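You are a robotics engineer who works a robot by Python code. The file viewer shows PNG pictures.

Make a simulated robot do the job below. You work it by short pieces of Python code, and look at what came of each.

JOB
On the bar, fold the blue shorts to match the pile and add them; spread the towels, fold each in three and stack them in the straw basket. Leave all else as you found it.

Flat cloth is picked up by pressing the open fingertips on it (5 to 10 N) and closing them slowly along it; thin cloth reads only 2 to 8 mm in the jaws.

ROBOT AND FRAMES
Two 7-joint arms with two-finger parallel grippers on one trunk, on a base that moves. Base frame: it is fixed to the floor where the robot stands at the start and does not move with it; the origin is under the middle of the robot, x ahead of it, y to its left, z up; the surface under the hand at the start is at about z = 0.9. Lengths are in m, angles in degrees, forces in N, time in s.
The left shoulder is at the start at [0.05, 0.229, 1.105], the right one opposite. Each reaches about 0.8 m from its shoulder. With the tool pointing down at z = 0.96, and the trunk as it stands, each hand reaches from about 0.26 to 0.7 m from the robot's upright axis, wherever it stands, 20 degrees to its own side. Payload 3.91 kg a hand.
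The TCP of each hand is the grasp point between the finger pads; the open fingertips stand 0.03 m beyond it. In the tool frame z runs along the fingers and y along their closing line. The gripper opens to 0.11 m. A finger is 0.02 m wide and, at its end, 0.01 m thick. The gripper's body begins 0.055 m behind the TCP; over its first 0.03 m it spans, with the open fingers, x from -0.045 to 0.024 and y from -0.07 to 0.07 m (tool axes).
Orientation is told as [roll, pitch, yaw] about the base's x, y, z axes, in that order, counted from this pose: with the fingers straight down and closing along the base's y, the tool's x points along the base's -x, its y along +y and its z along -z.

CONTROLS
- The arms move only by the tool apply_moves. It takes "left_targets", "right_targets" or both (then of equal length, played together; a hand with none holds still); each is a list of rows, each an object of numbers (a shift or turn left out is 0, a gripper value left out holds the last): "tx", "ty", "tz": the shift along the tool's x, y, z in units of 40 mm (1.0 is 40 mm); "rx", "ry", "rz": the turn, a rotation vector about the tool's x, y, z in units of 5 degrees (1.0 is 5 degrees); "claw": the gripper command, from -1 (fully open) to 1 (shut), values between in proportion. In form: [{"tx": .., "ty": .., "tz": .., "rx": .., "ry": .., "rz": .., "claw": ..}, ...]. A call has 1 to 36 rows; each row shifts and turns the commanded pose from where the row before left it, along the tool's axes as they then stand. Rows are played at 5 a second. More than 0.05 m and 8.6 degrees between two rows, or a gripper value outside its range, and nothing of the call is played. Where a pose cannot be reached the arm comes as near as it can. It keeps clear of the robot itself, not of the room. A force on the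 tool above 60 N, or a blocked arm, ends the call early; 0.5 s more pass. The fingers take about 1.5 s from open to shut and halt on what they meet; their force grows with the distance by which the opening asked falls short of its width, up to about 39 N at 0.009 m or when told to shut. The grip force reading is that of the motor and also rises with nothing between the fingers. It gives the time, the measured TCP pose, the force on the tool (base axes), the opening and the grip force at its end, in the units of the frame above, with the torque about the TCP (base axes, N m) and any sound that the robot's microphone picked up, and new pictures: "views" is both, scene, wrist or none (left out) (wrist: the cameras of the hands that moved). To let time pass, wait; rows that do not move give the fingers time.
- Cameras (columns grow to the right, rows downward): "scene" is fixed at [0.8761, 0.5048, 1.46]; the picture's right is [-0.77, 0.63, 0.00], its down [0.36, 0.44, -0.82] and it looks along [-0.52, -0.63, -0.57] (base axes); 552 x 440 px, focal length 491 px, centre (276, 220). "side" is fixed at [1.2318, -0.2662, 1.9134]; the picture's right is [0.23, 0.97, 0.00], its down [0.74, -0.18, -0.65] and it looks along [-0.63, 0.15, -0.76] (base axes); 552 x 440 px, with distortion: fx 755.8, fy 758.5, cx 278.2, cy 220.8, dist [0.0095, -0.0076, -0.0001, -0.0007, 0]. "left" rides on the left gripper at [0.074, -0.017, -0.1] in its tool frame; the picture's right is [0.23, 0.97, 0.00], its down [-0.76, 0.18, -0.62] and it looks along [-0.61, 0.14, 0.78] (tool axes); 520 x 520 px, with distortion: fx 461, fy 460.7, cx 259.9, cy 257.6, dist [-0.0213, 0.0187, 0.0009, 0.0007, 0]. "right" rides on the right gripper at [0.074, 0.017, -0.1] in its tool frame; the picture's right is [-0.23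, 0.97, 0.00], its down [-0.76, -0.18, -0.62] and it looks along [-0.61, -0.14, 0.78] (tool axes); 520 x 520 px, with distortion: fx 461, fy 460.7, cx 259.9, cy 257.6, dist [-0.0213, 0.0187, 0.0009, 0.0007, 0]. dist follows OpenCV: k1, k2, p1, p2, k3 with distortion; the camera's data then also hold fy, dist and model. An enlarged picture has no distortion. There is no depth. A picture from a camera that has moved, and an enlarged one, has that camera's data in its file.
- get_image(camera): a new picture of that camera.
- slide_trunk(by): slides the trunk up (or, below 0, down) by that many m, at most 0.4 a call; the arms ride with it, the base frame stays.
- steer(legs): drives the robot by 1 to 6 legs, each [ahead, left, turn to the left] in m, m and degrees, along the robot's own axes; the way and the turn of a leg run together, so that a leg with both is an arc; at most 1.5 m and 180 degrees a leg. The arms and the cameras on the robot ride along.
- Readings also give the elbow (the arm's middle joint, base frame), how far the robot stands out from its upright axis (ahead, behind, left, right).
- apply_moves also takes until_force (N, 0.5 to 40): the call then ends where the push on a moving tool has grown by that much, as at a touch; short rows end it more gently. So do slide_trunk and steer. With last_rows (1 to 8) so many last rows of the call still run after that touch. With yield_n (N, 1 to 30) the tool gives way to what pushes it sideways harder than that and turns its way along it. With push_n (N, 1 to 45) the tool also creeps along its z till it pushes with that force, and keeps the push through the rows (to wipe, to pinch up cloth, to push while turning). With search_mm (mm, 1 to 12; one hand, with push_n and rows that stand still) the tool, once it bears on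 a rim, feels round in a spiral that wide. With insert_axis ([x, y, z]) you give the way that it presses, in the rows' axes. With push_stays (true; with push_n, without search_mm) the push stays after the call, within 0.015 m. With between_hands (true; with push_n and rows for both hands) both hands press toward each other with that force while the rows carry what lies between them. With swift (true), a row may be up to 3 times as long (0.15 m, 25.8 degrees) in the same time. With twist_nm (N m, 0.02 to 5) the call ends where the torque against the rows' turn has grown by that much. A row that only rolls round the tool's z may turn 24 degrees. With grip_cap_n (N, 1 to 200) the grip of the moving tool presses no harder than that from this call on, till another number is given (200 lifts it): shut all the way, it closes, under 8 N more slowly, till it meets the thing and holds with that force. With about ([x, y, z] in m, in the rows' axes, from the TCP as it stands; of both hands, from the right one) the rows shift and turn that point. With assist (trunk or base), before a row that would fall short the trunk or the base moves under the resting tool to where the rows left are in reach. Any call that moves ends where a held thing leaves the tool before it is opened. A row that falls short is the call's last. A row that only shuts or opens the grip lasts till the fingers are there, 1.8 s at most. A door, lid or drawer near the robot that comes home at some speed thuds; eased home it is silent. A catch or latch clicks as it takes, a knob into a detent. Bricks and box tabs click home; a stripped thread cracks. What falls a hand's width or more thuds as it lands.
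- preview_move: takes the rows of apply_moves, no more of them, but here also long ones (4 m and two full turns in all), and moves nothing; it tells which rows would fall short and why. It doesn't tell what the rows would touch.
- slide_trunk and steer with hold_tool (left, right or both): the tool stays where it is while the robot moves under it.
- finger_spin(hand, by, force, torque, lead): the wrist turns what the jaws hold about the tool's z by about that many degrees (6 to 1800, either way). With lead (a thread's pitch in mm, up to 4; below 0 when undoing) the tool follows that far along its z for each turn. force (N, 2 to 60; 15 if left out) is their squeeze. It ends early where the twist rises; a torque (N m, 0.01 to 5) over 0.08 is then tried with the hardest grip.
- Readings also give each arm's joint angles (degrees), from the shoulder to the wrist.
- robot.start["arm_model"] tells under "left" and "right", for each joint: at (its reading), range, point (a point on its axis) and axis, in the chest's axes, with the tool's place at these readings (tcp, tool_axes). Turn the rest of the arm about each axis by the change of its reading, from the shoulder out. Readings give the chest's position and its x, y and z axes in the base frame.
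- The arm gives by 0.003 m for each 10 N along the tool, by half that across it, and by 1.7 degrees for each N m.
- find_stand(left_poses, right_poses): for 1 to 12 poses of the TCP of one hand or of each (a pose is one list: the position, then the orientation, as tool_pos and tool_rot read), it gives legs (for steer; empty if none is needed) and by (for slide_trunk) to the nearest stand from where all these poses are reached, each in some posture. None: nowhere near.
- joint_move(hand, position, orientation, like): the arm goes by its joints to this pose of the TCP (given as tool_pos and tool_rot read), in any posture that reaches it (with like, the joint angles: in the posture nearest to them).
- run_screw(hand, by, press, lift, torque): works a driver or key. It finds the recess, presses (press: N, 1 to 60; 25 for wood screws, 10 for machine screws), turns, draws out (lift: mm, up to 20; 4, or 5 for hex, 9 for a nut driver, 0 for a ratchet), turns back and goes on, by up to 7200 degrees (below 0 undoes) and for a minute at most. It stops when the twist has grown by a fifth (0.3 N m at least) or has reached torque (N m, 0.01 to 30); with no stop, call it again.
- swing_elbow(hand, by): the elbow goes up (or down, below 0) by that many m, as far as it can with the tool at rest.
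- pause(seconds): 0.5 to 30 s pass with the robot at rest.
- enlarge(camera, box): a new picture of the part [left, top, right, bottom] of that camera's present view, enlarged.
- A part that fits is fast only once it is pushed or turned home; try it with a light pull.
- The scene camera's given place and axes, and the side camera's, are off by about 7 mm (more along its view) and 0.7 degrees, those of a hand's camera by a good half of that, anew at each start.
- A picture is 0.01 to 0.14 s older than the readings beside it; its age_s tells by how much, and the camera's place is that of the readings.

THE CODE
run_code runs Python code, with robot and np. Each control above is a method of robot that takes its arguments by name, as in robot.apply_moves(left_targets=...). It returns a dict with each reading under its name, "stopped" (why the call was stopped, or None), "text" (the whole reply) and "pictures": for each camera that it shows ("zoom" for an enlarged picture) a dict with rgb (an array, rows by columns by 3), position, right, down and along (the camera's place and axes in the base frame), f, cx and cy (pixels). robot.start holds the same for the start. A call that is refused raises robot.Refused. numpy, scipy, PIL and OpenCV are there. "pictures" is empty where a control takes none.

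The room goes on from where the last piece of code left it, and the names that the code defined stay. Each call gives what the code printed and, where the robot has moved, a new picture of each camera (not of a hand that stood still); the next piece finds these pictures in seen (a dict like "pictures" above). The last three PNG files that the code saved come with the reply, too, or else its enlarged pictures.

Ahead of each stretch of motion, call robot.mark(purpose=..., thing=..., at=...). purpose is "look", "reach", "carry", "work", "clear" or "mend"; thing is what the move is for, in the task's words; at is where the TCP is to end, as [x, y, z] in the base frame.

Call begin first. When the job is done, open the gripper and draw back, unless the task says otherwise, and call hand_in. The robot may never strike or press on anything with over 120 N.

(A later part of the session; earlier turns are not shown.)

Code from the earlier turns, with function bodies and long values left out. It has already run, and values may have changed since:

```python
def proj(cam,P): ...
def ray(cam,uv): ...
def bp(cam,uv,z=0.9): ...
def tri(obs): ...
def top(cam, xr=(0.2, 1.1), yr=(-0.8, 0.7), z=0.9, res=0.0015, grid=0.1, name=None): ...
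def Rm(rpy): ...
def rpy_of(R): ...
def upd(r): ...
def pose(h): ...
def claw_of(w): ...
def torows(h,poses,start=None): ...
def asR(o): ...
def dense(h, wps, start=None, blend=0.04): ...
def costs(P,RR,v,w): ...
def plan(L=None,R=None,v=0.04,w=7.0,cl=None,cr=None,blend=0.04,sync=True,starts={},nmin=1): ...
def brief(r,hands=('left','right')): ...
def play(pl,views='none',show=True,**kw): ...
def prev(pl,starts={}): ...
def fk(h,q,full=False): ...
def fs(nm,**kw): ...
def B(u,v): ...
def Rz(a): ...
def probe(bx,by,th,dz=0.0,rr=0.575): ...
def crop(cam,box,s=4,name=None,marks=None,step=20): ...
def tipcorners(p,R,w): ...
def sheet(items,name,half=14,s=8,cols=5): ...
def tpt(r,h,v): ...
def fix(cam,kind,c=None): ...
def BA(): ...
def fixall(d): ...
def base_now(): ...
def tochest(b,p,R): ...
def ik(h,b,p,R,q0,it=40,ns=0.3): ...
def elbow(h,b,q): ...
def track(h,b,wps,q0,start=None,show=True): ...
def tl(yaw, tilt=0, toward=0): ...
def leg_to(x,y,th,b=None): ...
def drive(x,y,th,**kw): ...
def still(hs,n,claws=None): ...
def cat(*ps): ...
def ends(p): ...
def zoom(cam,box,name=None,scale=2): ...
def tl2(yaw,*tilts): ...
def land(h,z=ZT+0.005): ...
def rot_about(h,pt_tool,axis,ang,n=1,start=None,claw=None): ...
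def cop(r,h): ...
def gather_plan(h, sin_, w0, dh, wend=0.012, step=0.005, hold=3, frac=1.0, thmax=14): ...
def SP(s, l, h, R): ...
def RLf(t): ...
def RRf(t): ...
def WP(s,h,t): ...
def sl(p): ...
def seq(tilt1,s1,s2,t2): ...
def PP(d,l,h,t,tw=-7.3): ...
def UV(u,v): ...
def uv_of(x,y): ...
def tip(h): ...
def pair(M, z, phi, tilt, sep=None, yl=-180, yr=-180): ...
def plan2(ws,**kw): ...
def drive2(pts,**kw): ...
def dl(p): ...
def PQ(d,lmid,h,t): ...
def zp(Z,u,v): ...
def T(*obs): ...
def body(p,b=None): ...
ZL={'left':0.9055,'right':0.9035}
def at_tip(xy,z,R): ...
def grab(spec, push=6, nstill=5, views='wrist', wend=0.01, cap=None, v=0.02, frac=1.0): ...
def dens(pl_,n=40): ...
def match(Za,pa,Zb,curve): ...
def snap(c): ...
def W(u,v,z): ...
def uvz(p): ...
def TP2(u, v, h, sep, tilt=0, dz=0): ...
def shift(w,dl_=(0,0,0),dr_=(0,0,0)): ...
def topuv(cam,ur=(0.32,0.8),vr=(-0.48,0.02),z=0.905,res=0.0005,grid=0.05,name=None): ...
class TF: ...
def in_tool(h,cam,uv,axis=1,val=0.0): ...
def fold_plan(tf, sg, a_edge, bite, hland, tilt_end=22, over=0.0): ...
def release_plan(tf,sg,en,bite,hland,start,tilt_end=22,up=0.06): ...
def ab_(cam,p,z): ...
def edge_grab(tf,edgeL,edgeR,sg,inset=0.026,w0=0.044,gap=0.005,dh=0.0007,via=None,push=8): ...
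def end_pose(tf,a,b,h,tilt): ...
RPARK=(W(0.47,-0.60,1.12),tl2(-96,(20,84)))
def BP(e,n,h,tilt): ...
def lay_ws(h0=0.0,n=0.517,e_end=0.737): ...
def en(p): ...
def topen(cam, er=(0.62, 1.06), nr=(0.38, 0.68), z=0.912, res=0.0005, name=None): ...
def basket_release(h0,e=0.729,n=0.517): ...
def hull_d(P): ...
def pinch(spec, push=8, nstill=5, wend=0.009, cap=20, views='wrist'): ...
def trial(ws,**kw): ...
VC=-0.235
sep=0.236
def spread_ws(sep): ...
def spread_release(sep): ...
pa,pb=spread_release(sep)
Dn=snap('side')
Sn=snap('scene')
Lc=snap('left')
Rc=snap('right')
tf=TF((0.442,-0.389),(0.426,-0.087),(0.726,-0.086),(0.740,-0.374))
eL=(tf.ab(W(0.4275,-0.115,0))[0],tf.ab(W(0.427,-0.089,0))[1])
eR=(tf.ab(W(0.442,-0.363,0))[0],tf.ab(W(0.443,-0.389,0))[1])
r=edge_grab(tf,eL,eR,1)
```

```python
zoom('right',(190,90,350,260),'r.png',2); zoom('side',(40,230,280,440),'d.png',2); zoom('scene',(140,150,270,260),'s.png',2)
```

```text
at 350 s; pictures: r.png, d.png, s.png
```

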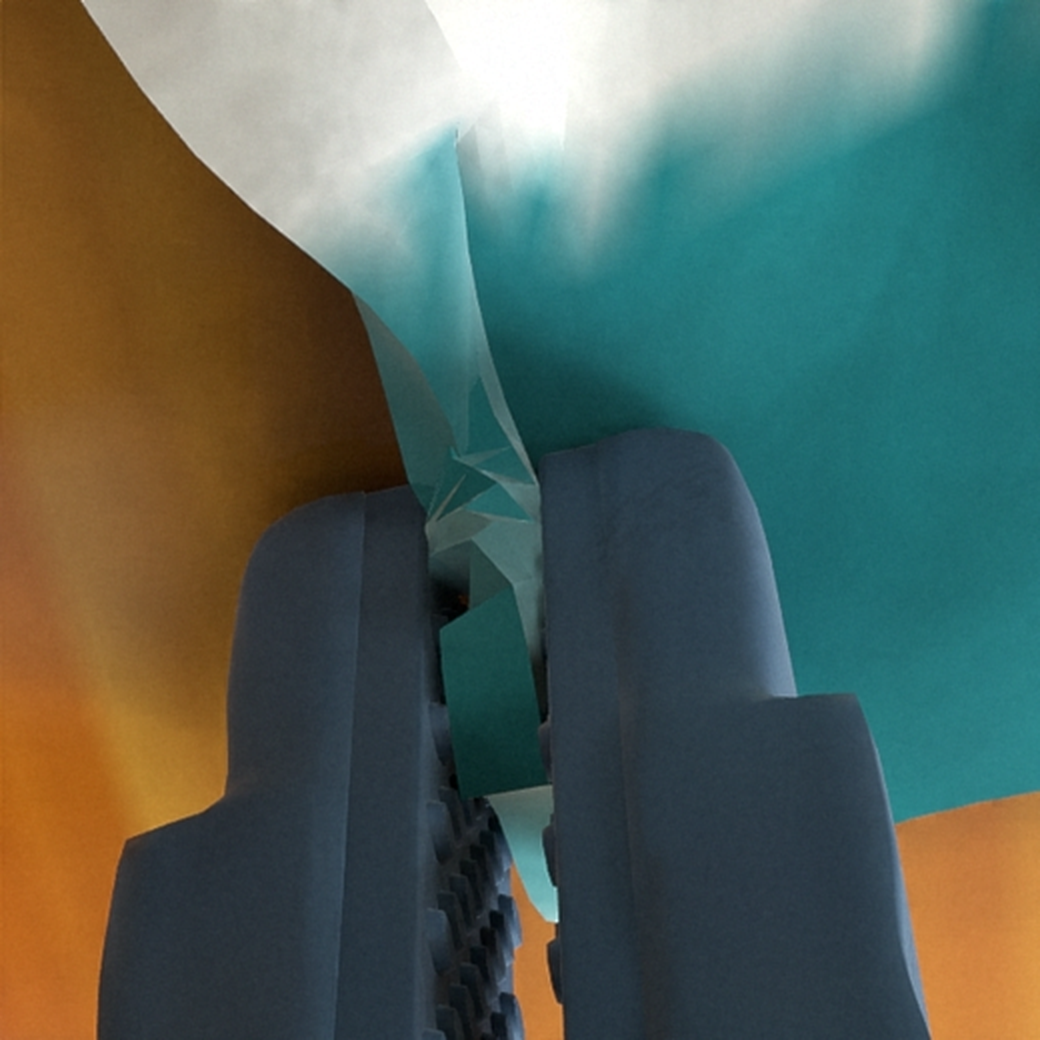

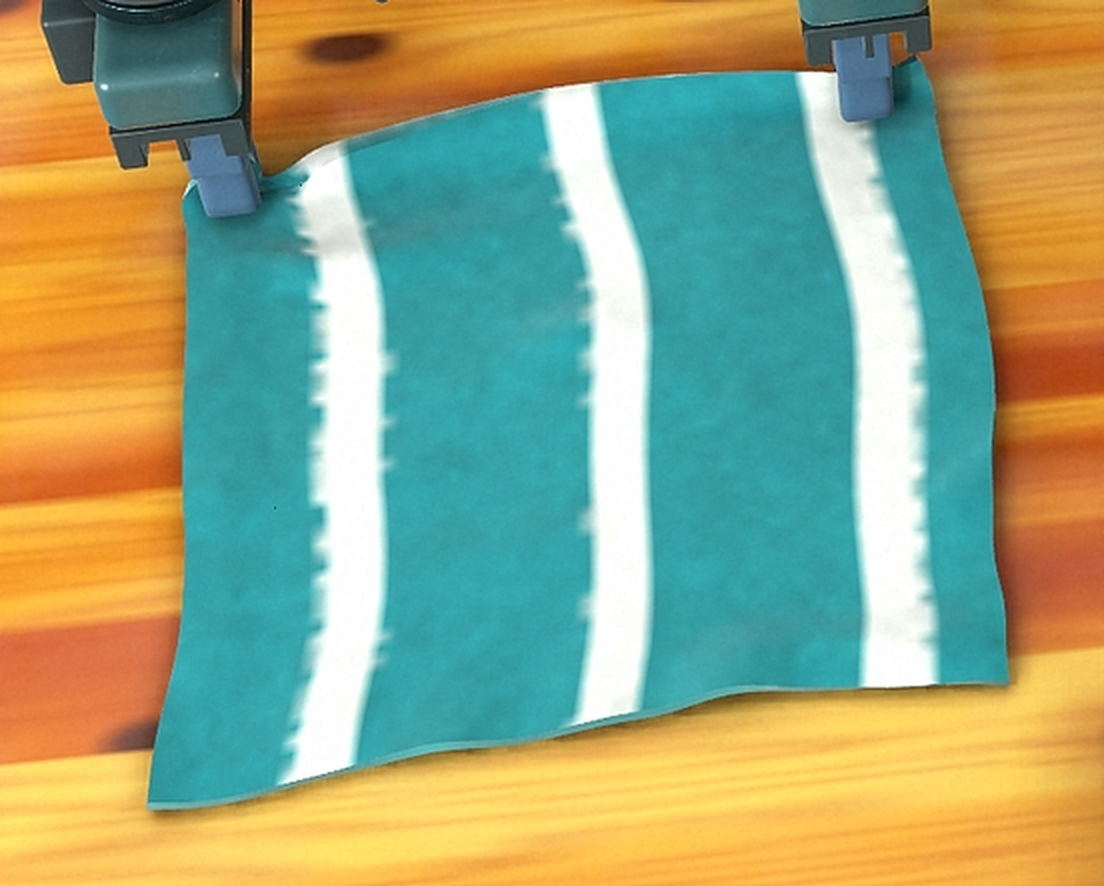

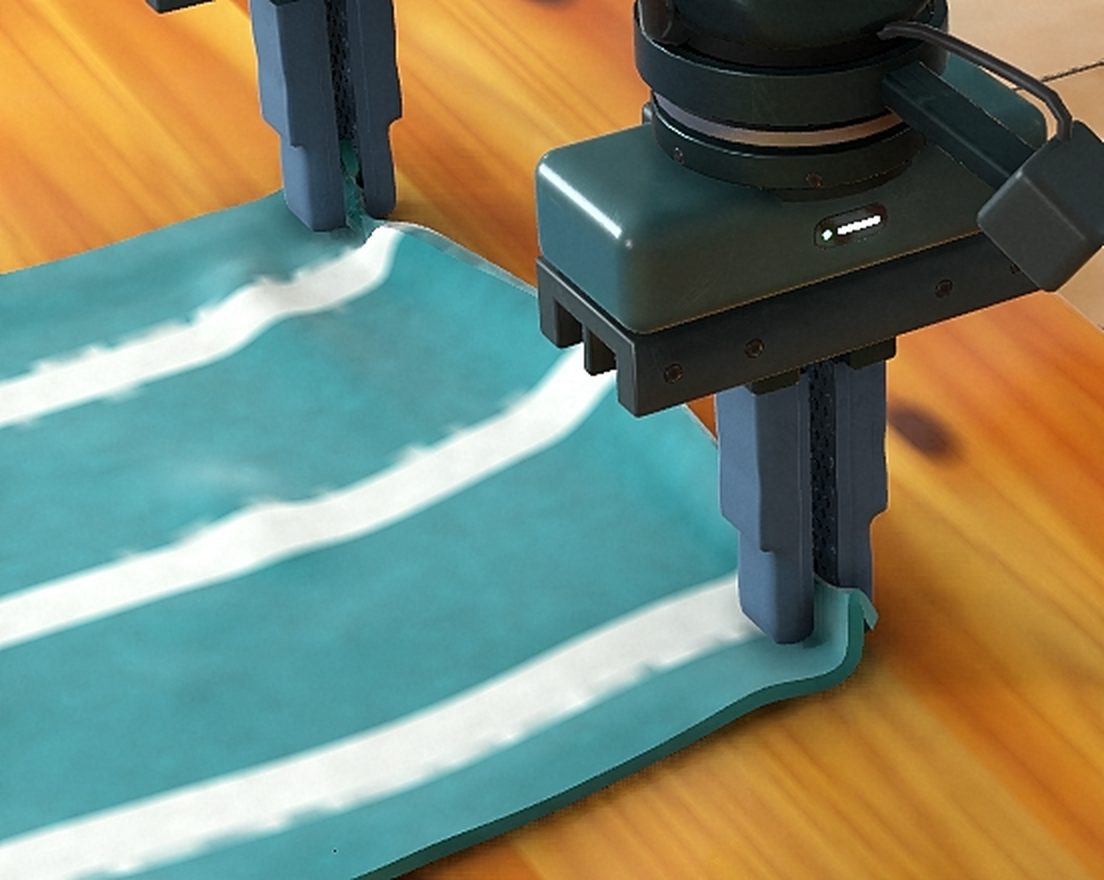

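```python
en_f=en if callable(en) else None
bite={'left':0.033,'right':0.030}
pf,enn=fold_plan(tf,1,0.04,bite,0.014); pr_=release_plan(tf,1,enn,bite,0.014,ends(pf))
r=prev(cat(pf,pr_)); assert 'short' not in r['text']
robot.mark(purpose='work',thing='teal towel, first fold',at=pf['left'][-1][0].tolist())
r=play(pf,views='wrist')
zoom('side',(40,230,280,440),'d.png',2)
```

```text
20 rows: every row is in reach
t=352.6 stopped=None
 left p=[0.5819, -0.1719, 0.943] r=[-22.0, 0.4, -93.8] F=[0.4, -1.1, 0.8] w=0.0045 g=17.4 j=[95, 17, -110, 65, 118, -91, -44]
 right p=[0.569, -0.4202, 0.9417] r=[-22.0, 0.2, -94.0] F=[0.9, 0.9, 1.5] w=0.0042 g=18.8 j=[98, 18, -117, 62, -58, 90, -55]
 base [0.0717, -0.2216, -6.3] chest [0.0741, -0.2222, 1.1684]
  > left joints allow a turn about the tool's z of: [130.0, -230.0]
  > right joints allow a turn about the tool's z of: [240.0, -120.0]
  > stops so far: 2, the hardest at 105 N
at 353 s; pictures: scene, right, left, side, d.png
```

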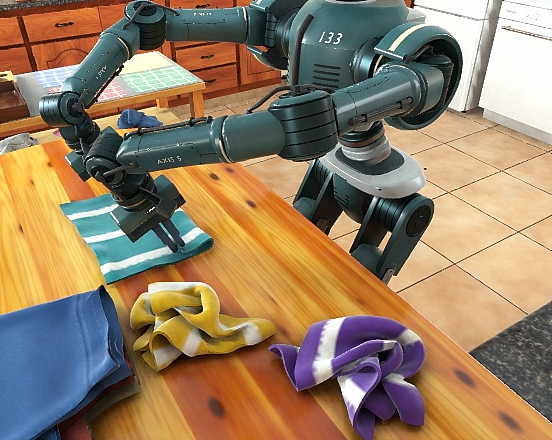

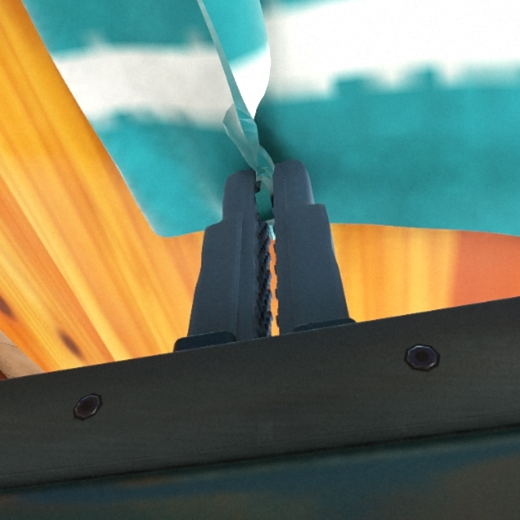

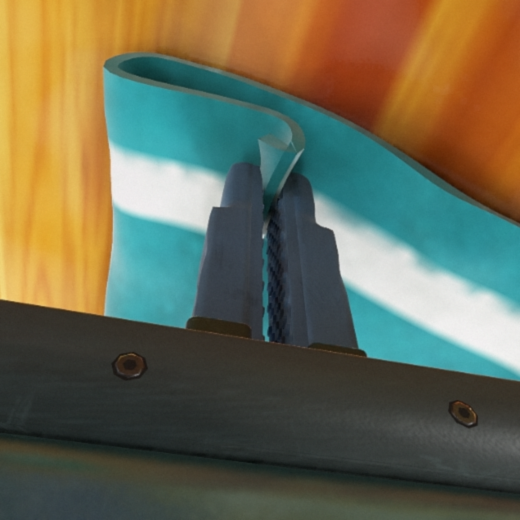

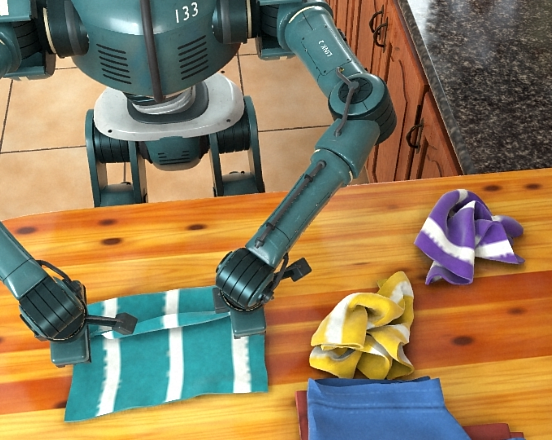

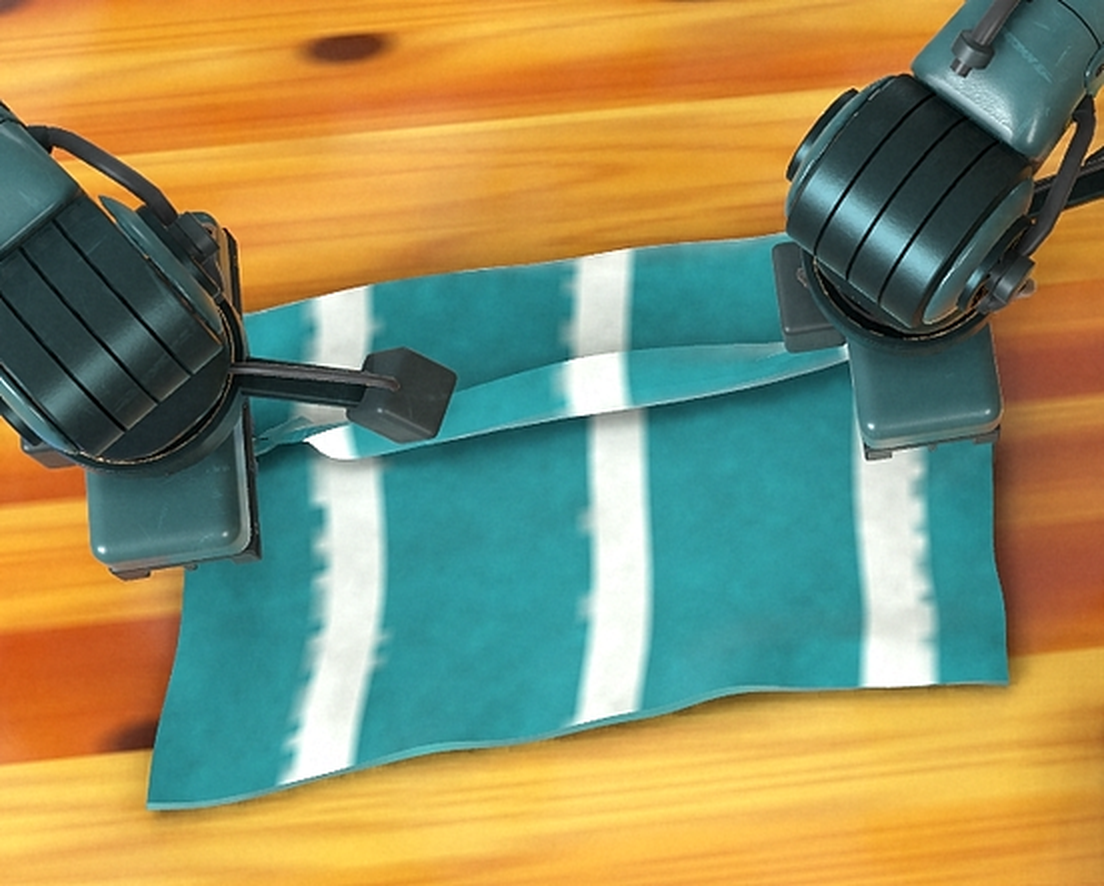

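```python
robot.mark(purpose='clear',thing='teal towel',at=pr_['left'][-1][0].tolist())
p3=plan(L=[tf.hand('left',0.125,0.122,0.085,0)],R=[tf.hand('right',0.125,-0.122,0.085,0)],v=0.03,cl=claw_of(0.044),cr=claw_of(0.044),starts=ends(pr_),nmin=3)
r=play(cat(pr_,p3),views='wrist')
Dn=snap('side'); topuv(Dn,name='t.png'); Sn=snap('scene'); topuv(Sn,name='t2.png')
```

```text
t=355.7 stopped=None
 left p=[0.6892, -0.1829, 1.0202] r=[-0.4, -0.1, -94.2] F=[-0.2, -0.3, 0.1] w=0.0435 g=0.0 j=[102, 10, -109, 48, 110, -86, -52]
 right p=[0.671, -0.4257, 1.0176] r=[-0.2, 0.0, -93.7] F=[0.4, 0.2, -0.3] w=0.0442 g=0.0 j=[104, 12, -114, 47, -66, 84, -62]
 base [0.0716, -0.2216, -6.3] chest [0.0742, -0.2224, 1.1669]
  > left joints allow a turn about the tool's z of: [120.0, -230.0]
  > right joints allow a turn about the tool's z of: [240.0, -110.0]
  > stops so far: 2, the hardest at 105 N
at 356 s; pictures: scene, right, left, side, t.png, t2.png
```

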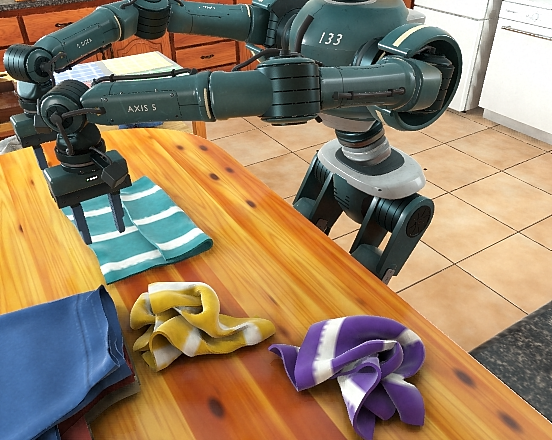

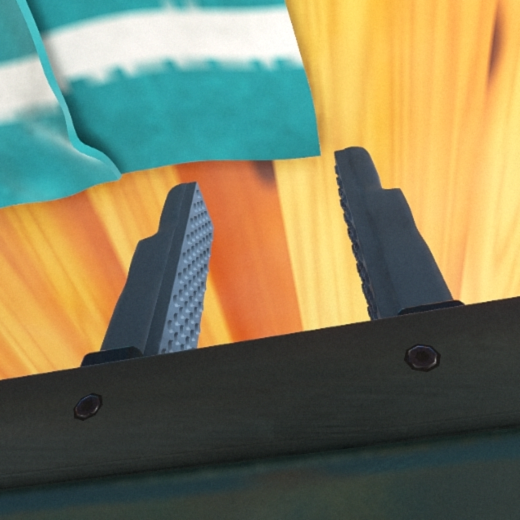

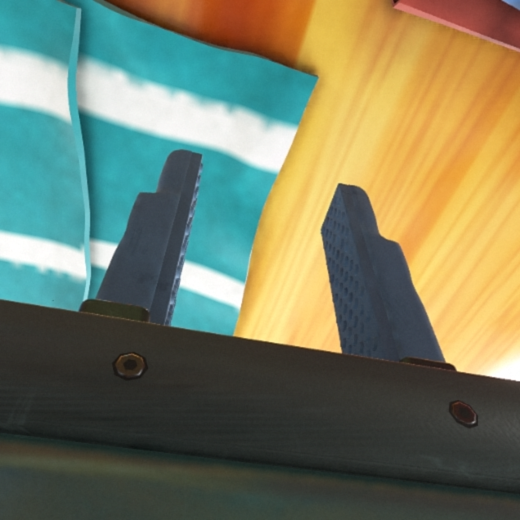

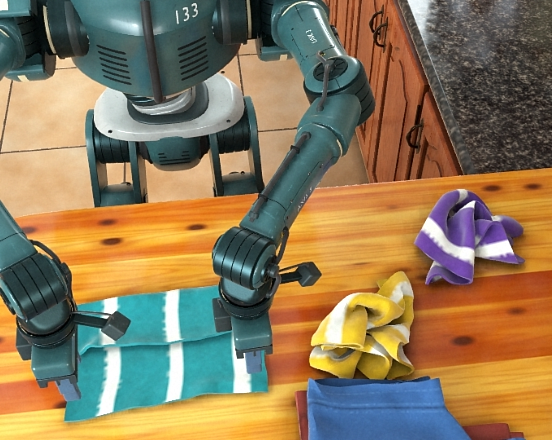

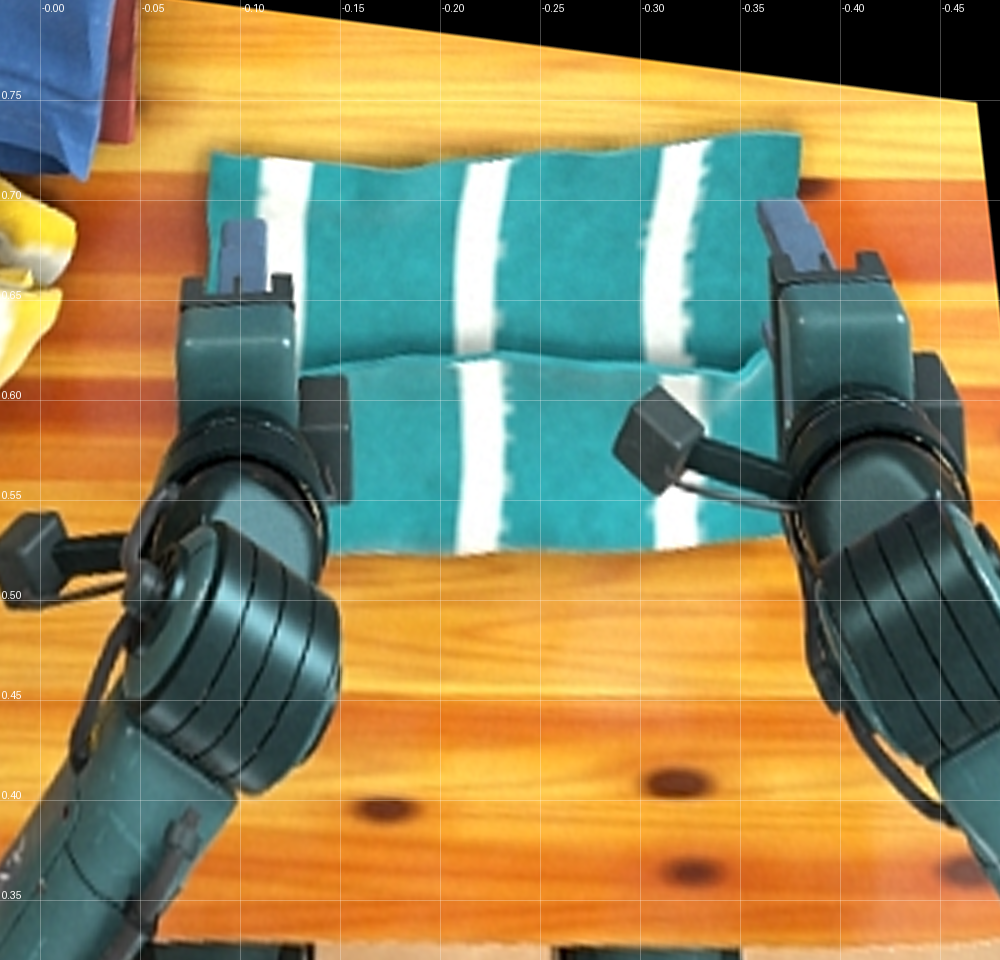

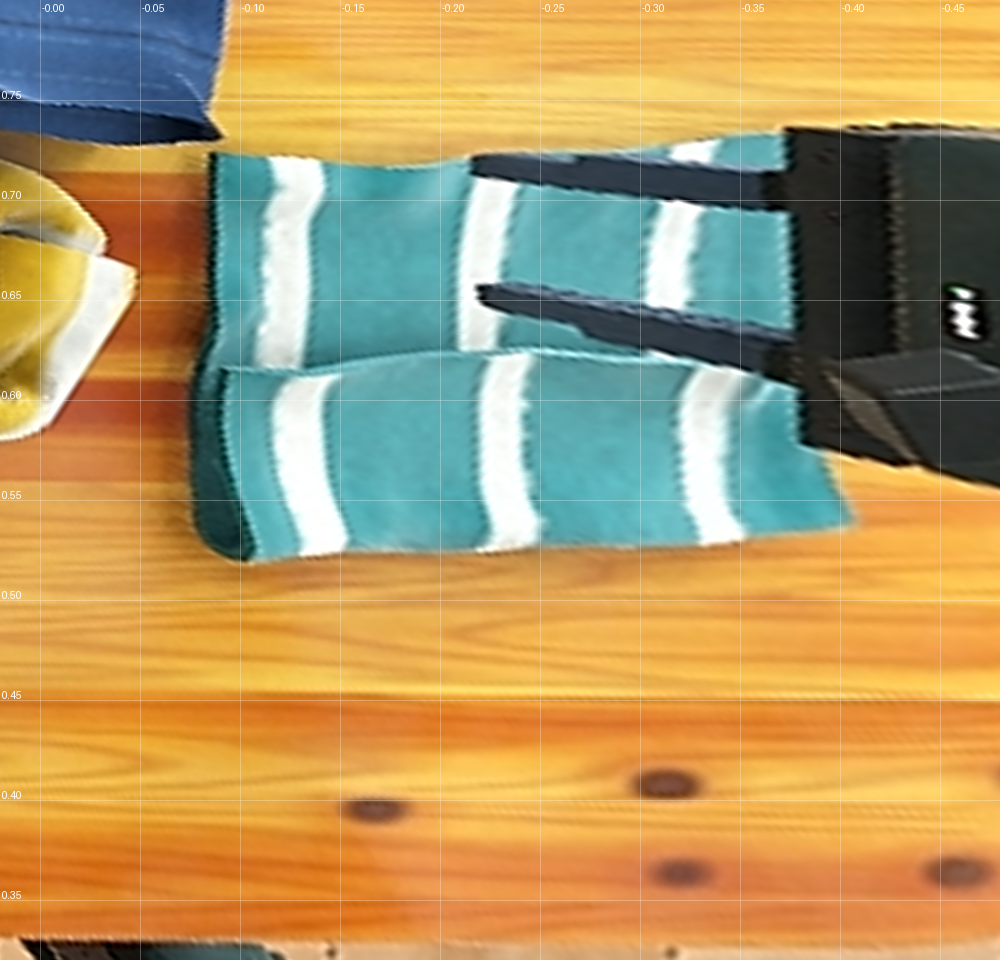

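```python
Lc=snap('left'); Rc=snap('right')
for nm,cm,px,z in (('FL',Lc,(318,77),.906),('FLe',Lc,(297,128),.906),('FR',Rc,(320,155),.906),('FRe',Rc,(309,90),.906),('hemL',Lc,(77,9),.912),('hemL2',Lc,(74,80),.912),('hemR',Rc,(120,175),.912),('hemR2',Rc,(55,90),.912),('foldR',Dn,(85,303),.914),('foldM',Dn,(172,289),.914),('foldL',Dn,(212,286),.914),('FLd',Dn,(268,392),.906),('FRd',Dn,(64.5,421.5),.906)):
    print(nm,ab_(cm,px,z))
print('foldL scene',ab_(Sn,(213,243),.912))
```

```text
FL [0.1468 0.1381]
FLe [0.1441 0.1123]
FR [ 0.1438 -0.1527]
FRe [ 0.1436 -0.1192]
hemL [0.0411 0.1436]
hemL2 [0.0394 0.1139]
hemR [ 0.043  -0.1382]
hemR2 [ 0.0317 -0.0915]
foldR [-0.0504 -0.1202]
foldM [-0.0543  0.0183]
foldL [-0.0494  0.0826]
FLd [0.1476 0.1433]
FRd [ 0.1446 -0.1506]
foldL scene [-0.0514  0.1558]
at 356 s; pictures: none, as the robot has not moved
```

```python
eL=(0.1445,0.139); eR=(0.144,-0.152)
robot.mark(purpose='reach',thing='teal towel, far edge',at=tf.hand('left',eL[0]-0.017,eL[1]-0.026,0,0)[0].tolist())
r=edge_grab(tf,eL,eR,-1)
print(tf.ab(tip('left')),tf.ab(tip('right')))
```

```text
t=361.3 stopped=None
 left p=[0.6731, -0.1913, 0.9385] r=[-1.7, -0.3, -93.6] F=[1.0, -1.4, 8.3] w=0.0058 g=22.0 j=[95, 11, -111, 52, 108, -79, -49]
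 right p=[0.6578, -0.4292, 0.9367] r=[-2.1, 0.3, -94.6] F=[2.5, -0.3, 9.7] w=0.0058 g=21.8 j=[96, 14, -116, 50, -68, 77, -59]
 base [0.0717, -0.2216, -6.3] chest [0.0733, -0.2223, 1.1681]
  > left joints allow a turn about the tool's z of: [120.0, -230.0]
  > right joints allow a turn about the tool's z of: [240.0, -110.0]
  > stops so far: 2, the hardest at 105 N
[0.10986284 0.11214928] [ 0.11091407 -0.12590712]
at 361 s; pictures: scene, right, left, side
```

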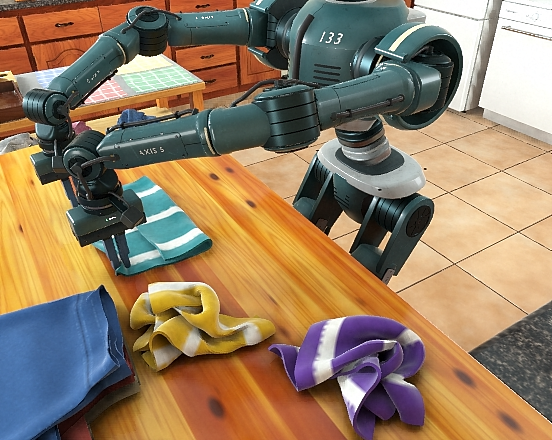

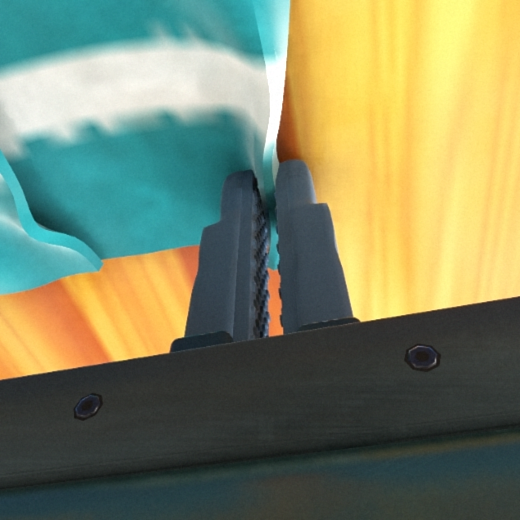

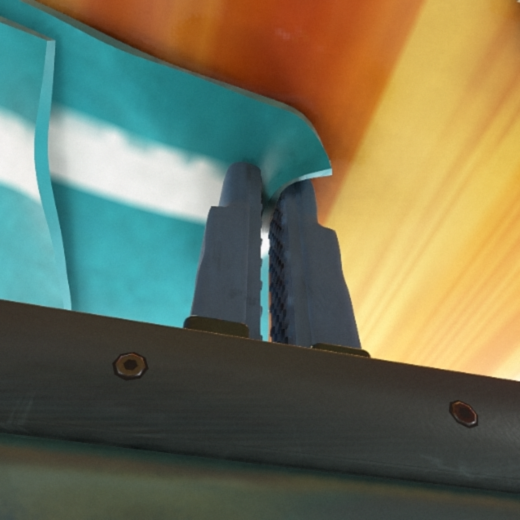

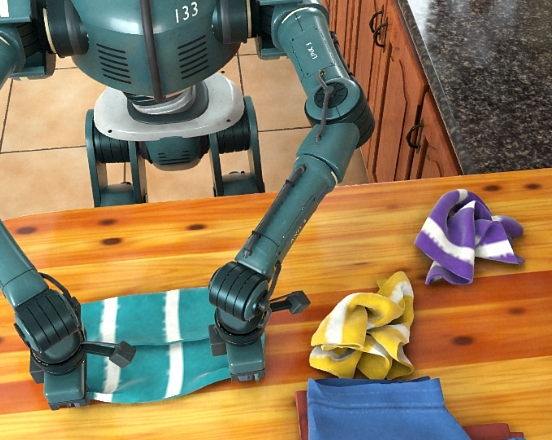

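```python
bite={'left':0.034,'right':0.034}
pf,enn=fold_plan(tf,-1,-0.046,bite,0.019); pr_=release_plan(tf,-1,enn,bite,0.020,ends(pf),up=0.08)
r=prev(cat(pf,pr_)); assert 'short' not in r['text']
robot.mark(purpose='work',thing='teal towel, second fold',at=pf['left'][-1][0].tolist())
r=play(pf,views='none')
assert not r['stopped']
robot.mark(purpose='clear',thing='teal towel',at=pr_['left'][-1][0].tolist())
r=play(pr_,views='wrist')
Dn=snap('side'); topuv(Dn,name='t.png'); Sn=snap('scene'); topuv(Sn,name='t2.png')
print(RPARK)
```

```text
20 rows: every row is in reach
t=364.0 stopped=None
 left p=[0.54, -0.1811, 0.9488] r=[21.2, 0.0, -94.1] F=[-0.4, -0.4, 0.5] w=0.0048 g=18.7 j=[109, 27, -120, 113, 75, -63, 2]
 right p=[0.5219, -0.4194, 0.9455] r=[21.7, -0.2, -93.5] F=[0.4, 0.4, -0.3] w=0.0048 g=18.4 j=[113, 36, -126, 116, -106, 57, -8]
 base [0.0717, -0.2216, -6.3] chest [0.0743, -0.2223, 1.1684]
  > left joints allow a turn about the tool's z of: [180.0, -180.0]
  > right joints allow a turn about the tool's z of: [190.0, -170.0]
  > stops so far: 2, the hardest at 105 N
t=366.3 stopped=None
 left p=[0.4941, -0.1801, 1.0159] r=[0.3, 0.2, -94.2] F=[0.0, -0.5, 0.3] w=0.0218 g=0.2 j=[113, 29, -110, 108, 107, -76, -14]
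 right p=[0.4777, -0.417, 1.0134] r=[0.1, 0.1, -94.0] F=[0.6, 0.2, -0.2] w=0.0218 g=0.0 j=[119, 37, -119, 110, -72, 73, -28]
 base [0.0717, -0.2216, -6.3] chest [0.0745, -0.2225, 1.1686]
  > left joints allow a turn about the tool's z of: [160.0, -210.0]
  > right joints allow a turn about the tool's z of: [210.0, -140.0]
  > stops so far: 2, the hardest at 105 N
(array([ 0.40245134, -0.64725028,  1.12      ]), array([[ 9.82246256e-02,  9.94521895e-01,  3.57508400e-02],
       [ 9.34544886e-01, -1.04528463e-01,  3.40146521e-01],
       [ 3.42020143e-01, -3.73021908e-18, -9.39692621e-01]]))
at 366 s; pictures: scene, right, left, side, t.png, t2.png
```

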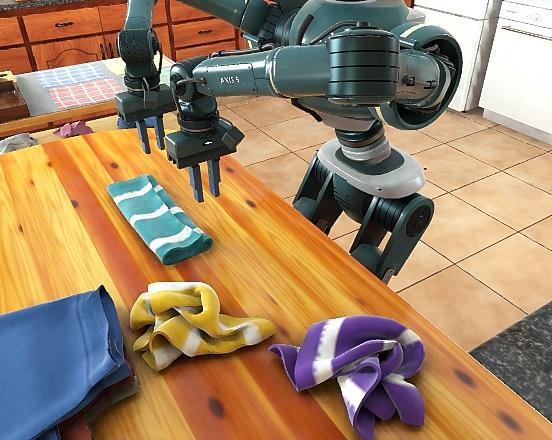

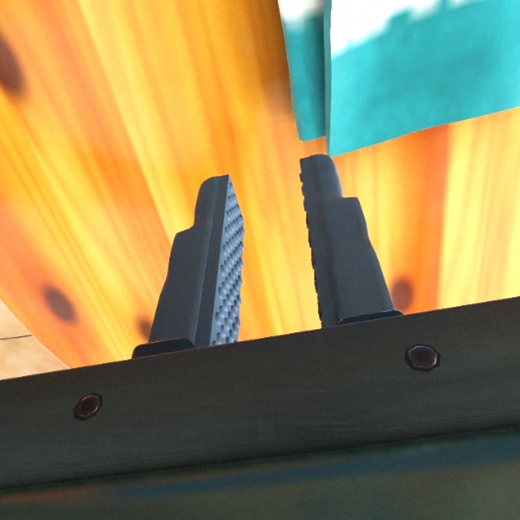

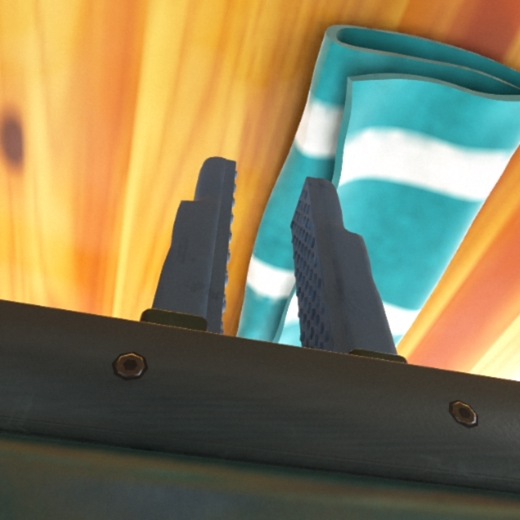

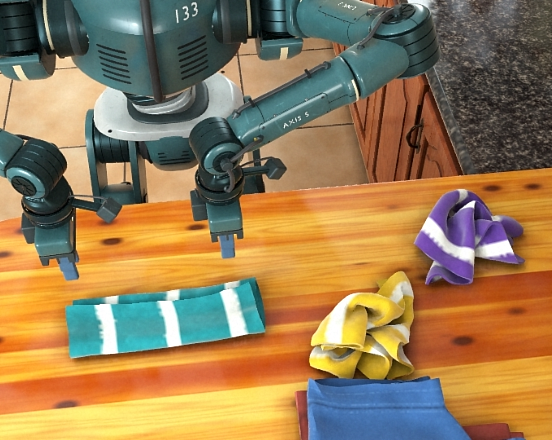

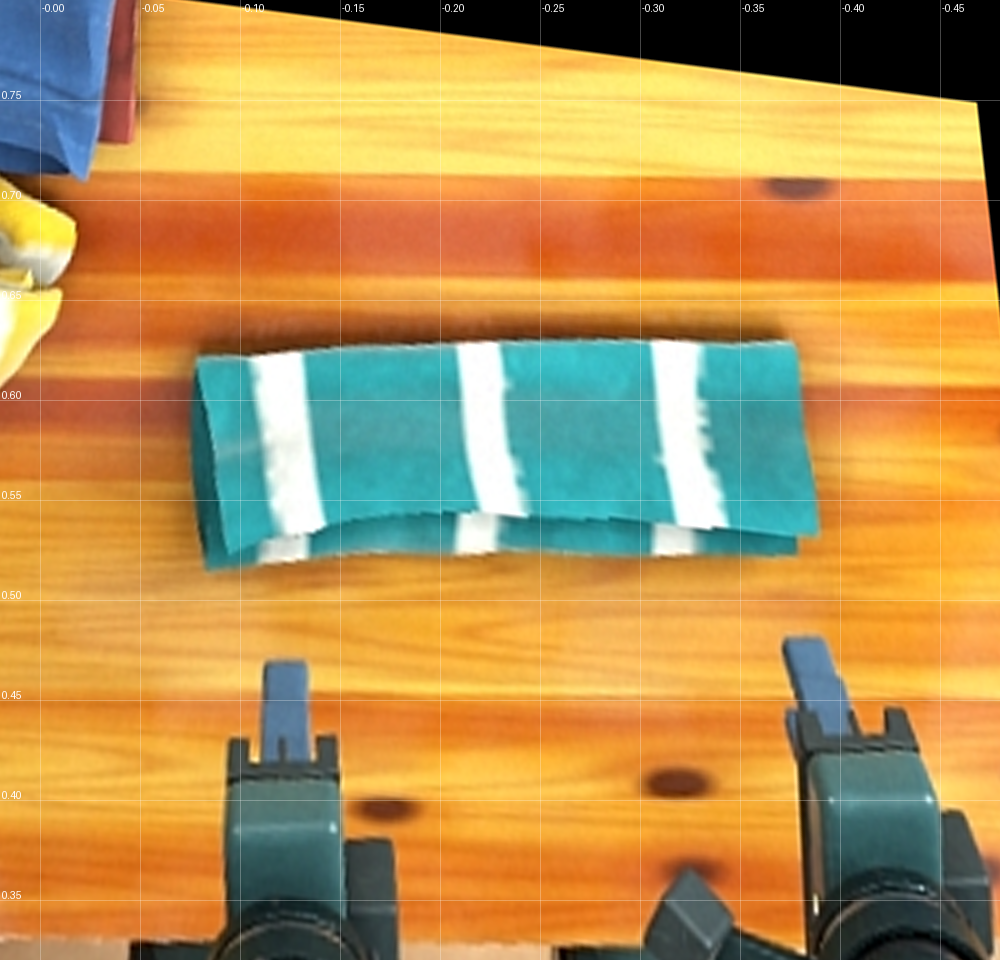

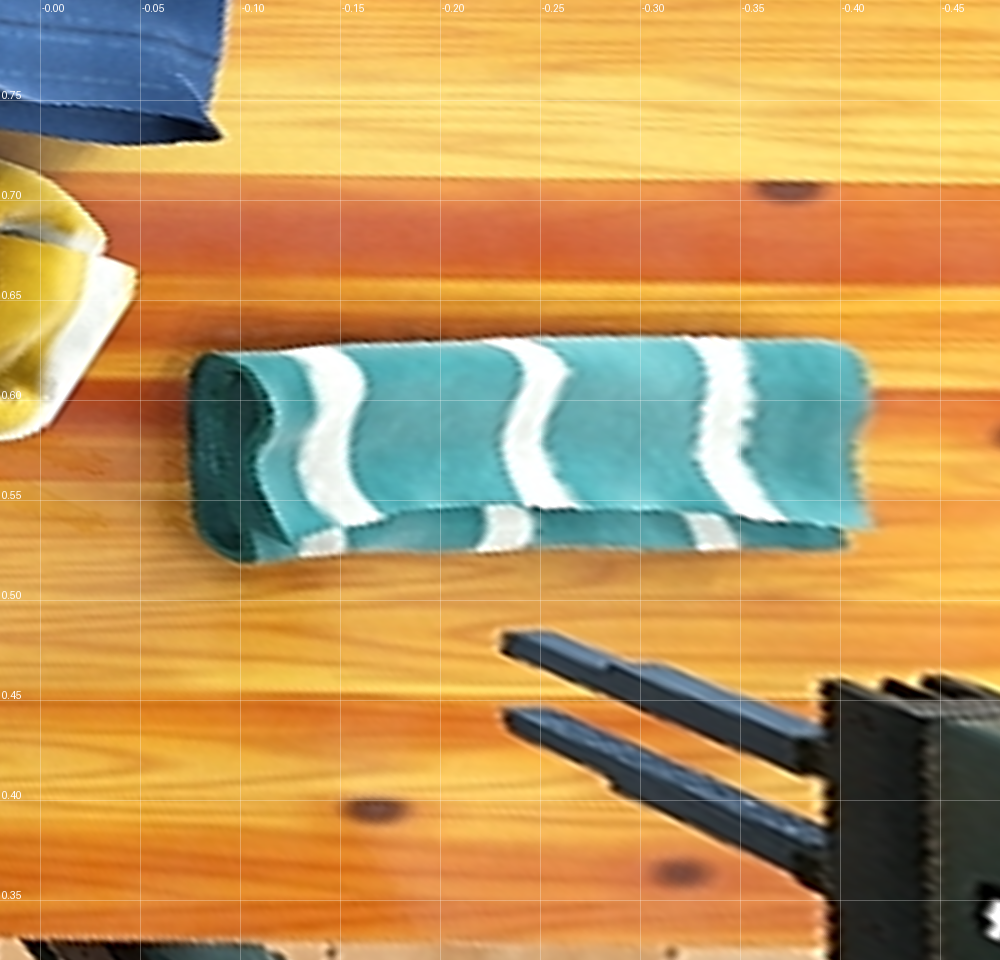

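```python
Rc=snap('right')
for nm,cm,px,z in (('top corner',Rc,(331,156),.922),('low corner',Rc,(301,140),.912),('end far',Rc,(500,112),.918),('nearR',Dn,(71,301),.912),('topR',Dn,(65.5,307),.922),('farR',Dn,(70,358),.914),('nearL',Dn,(255,278),.912),('farL',Dn,(265,333),.914)):
    print(nm,ab_(cm,px,z))
a_mid=-0.001; b_end=-0.147
hov=at_tip(tf.xy(a_mid,b_end+0.021),ZL['left']+0.06,tl2(tf.th))
pl=plan(L=[at_tip(tf.xy(-0.04,0.04),ZL['left']+0.09,tl2(tf.th-60)),hov],R=[(pose('right')[0]+[-0.03,-0.13,0.06],tl2(-95,(12,84))),RPARK],v=0.04,w=8,cl=claw_of(0.055),cr=claw_of(0.022))
r=prev(pl); assert 'short' not in r['text']
print(np.round([np.linalg.norm(a[0]-b[0]) for a,b in zip(pl['left'],pl['right'])],2))
robot.mark(purpose='reach',thing='folded teal towel',at=hov[0].tolist())
r=play(pl,views='wrist')
Lc=snap('left'); crop(Lc,(0,0,520,520),2,'l.png',marks=proj(Lc,land('left',0.912))[0])
```

```text
top corner [-0.0447 -0.149 ]
low corner [-0.0569 -0.1427]
end far [ 0.0308 -0.1468]
nearR [-0.0595 -0.1427]
topR [-0.0422 -0.1488]
farR [ 0.0464 -0.1424]
nearL [-0.0549  0.1536]
farL [0.0523 0.1537]
13 rows: every row is in reach
[0.25 0.26 0.28 0.3  0.3  0.3  0.3  0.29 0.29 0.29 0.29 0.29 0.29]
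t=369.4 stopped=None
 left p=[0.5467, -0.4203, 0.995] r=[0.0, 0.3, -3.6] F=[-0.1, -0.2, 0.1] w=0.0547 g=0.0 j=[104, -20, -114, 45, 120, -80, 63]
 right p=[0.4019, -0.6473, 1.1204] r=[-0.1, 20.1, -96.0] F=[0.6, 0.5, 0.0] w=0.0218 g=0.0 j=[133, 82, -114, 102, -61, 100, -65]
 base [0.0717, -0.2216, -6.3] chest [0.0743, -0.2224, 1.1679]
  > left joints allow a turn about the tool's z of: [230.0, -110.0]
  > right joints allow a turn about the tool's z of: [240.0, -100.0]
  > stops so far: 2, the hardest at 105 N
at 369 s; pictures: scene, right, left, side, l.png
```

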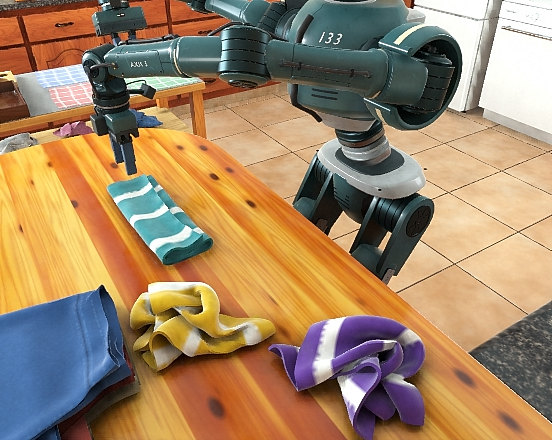

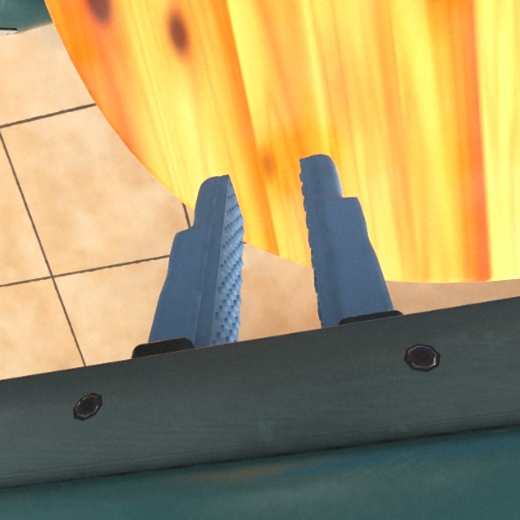

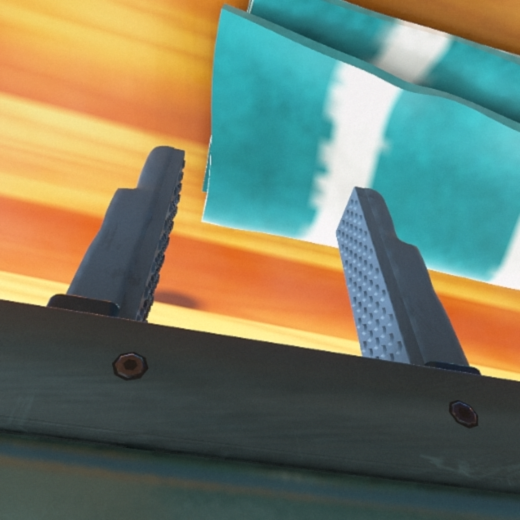

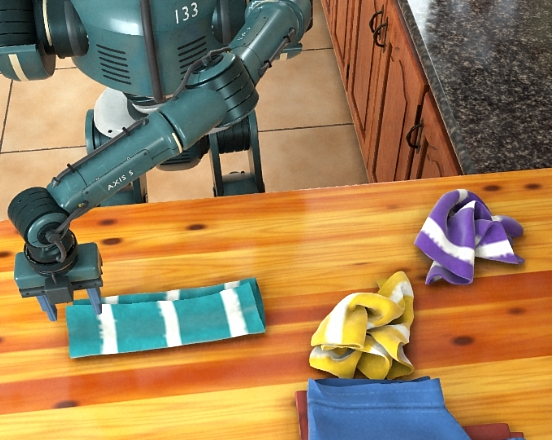

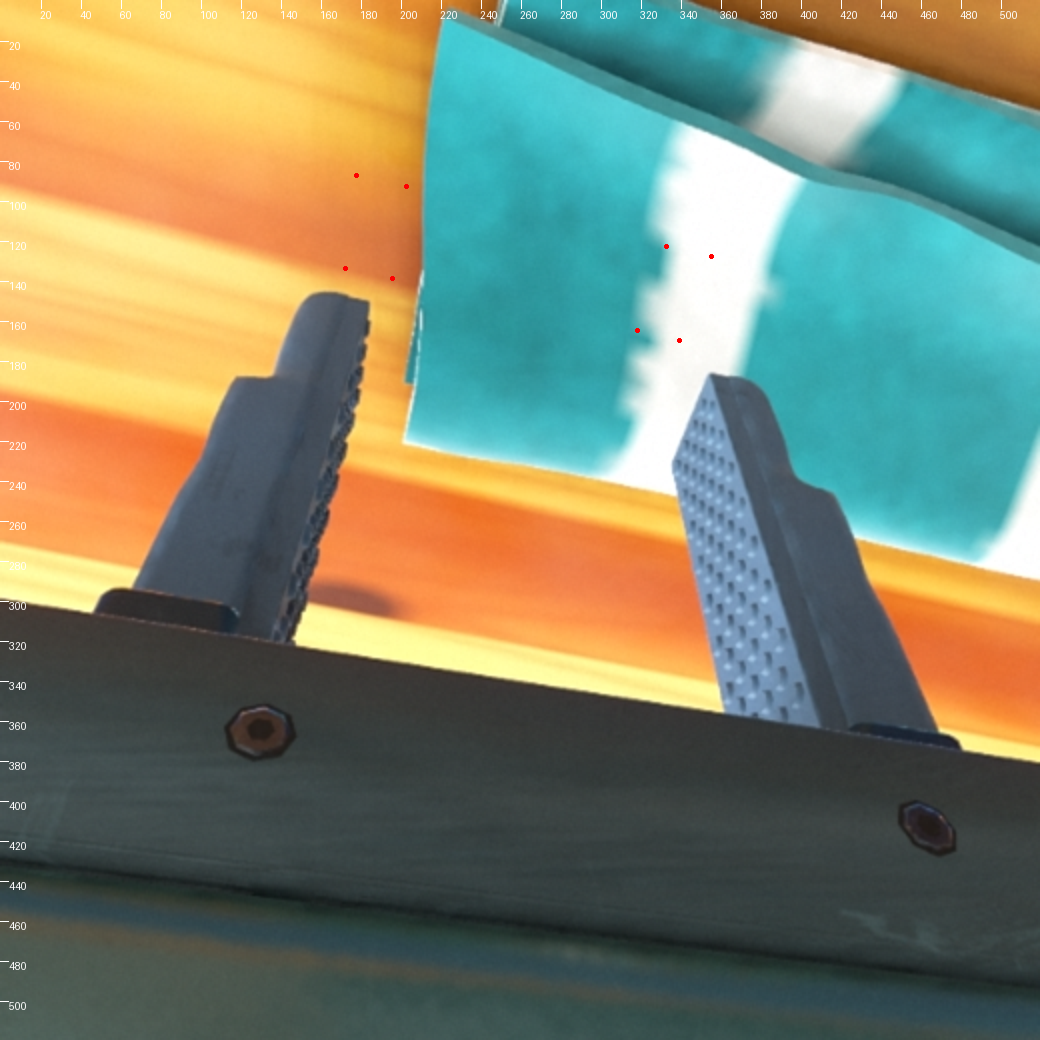

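```python
a_mid=-0.004
r=prev(plan(L=[at_tip(tf.xy(a_mid,b_end+0.021),0.905,tl2(tf.th,(6,tf.th+90)))],v=0.02)); assert 'short' not in r['text']
r=grab({'left':(tf.xy(a_mid,b_end+0.021)[:2],tf.th,1,0.055,0.006)},push=8,wend=0.014,cap=20,v=0.015)
zoom('side',(20,250,200,390),'d.png',2)
```

```text
5 rows: left hand would fall short: row 5 (row 5: joint 2 at its end (1 is at the shoulder); short by 0.003 m and 0.0 degrees; the last pose is in reach with the trunk moved by -0.05 m; with assist the robot looks for a place from which the rows are in reach)
Traceback (most recent call last):
  File "code139", line 3, in <module>
    r=prev(plan(L=[at_tip(tf.xy(a_mid,b_end+0.021),0.905,tl2(tf.th,(6,tf.th+90)))],v=0.02)); assert 'short' not in r['text']
                                                                                                    ^^^^^^^^^^^^^^^^^^^^^^^^
AssertionError
at 369 s; pictures: scene, side
```

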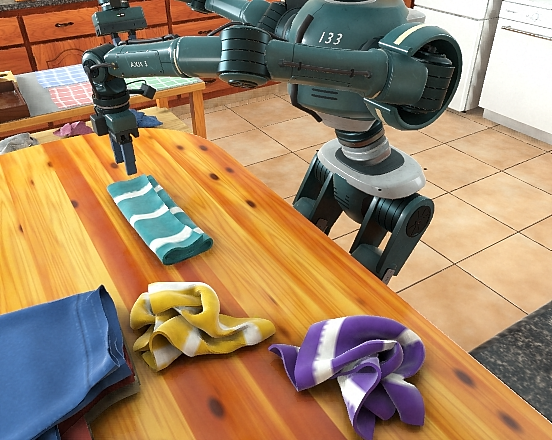

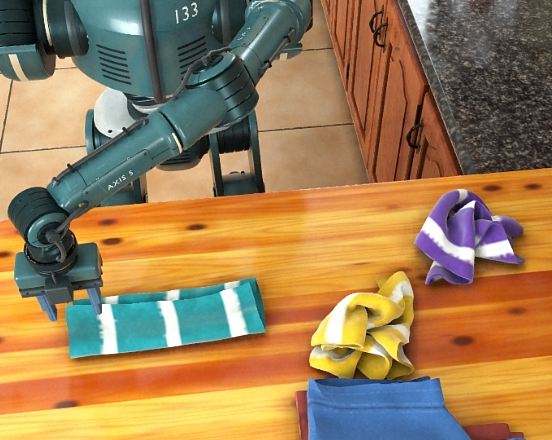

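```python
def pinch_prev(xy,yaw,sg,w0,dh,wend,extra=(),thmax=12,h='left'):
    th0=np.degrees(np.arcsin(dh/(w0+0.01))); R=tl2(yaw,(th0,yaw+90*sg),*extra)
    din=Rz(yaw+90*sg)@np.array([1,0,0.]); ps=[at_tip(xy,ZL[h]+dh/2+0.007,R),at_tip(xy,ZL[h]+dh/2-0.002,R)]
    for w in np.linspace(w0,wend,5)[1:]:
        th=min(np.degrees(np.arcsin(dh/(w+0.01))),thmax)
        ps.append(at_tip(np.array(xy[:2])+din[:2]*(w0-w)/2,ZL[h]+dh/2-0.002,tl2(yaw,(th,yaw+90*sg),*extra)))
    r=robot.preview_move(**{h+'_targets':torows(h,[(p,R,None) for p,R in ps])}); print(r['text'][:200])
xy=tf.xy(a_mid,b_end+0.021)[:2]
pinch_prev(xy,tf.th,1,0.055,0.006,0.014)
pinch_prev(xy,tf.th,1,0.055,0.006,0.014,((3,tf.th),))
pinch_prev(xy+np.array([0,0.002]),tf.th,1,0.055,0.005,0.014,((2,tf.th),),thmax=10)
```

```text
every row is in reach
every row is in reach
every row is in reach
at 369 s; pictures: scene, side
```

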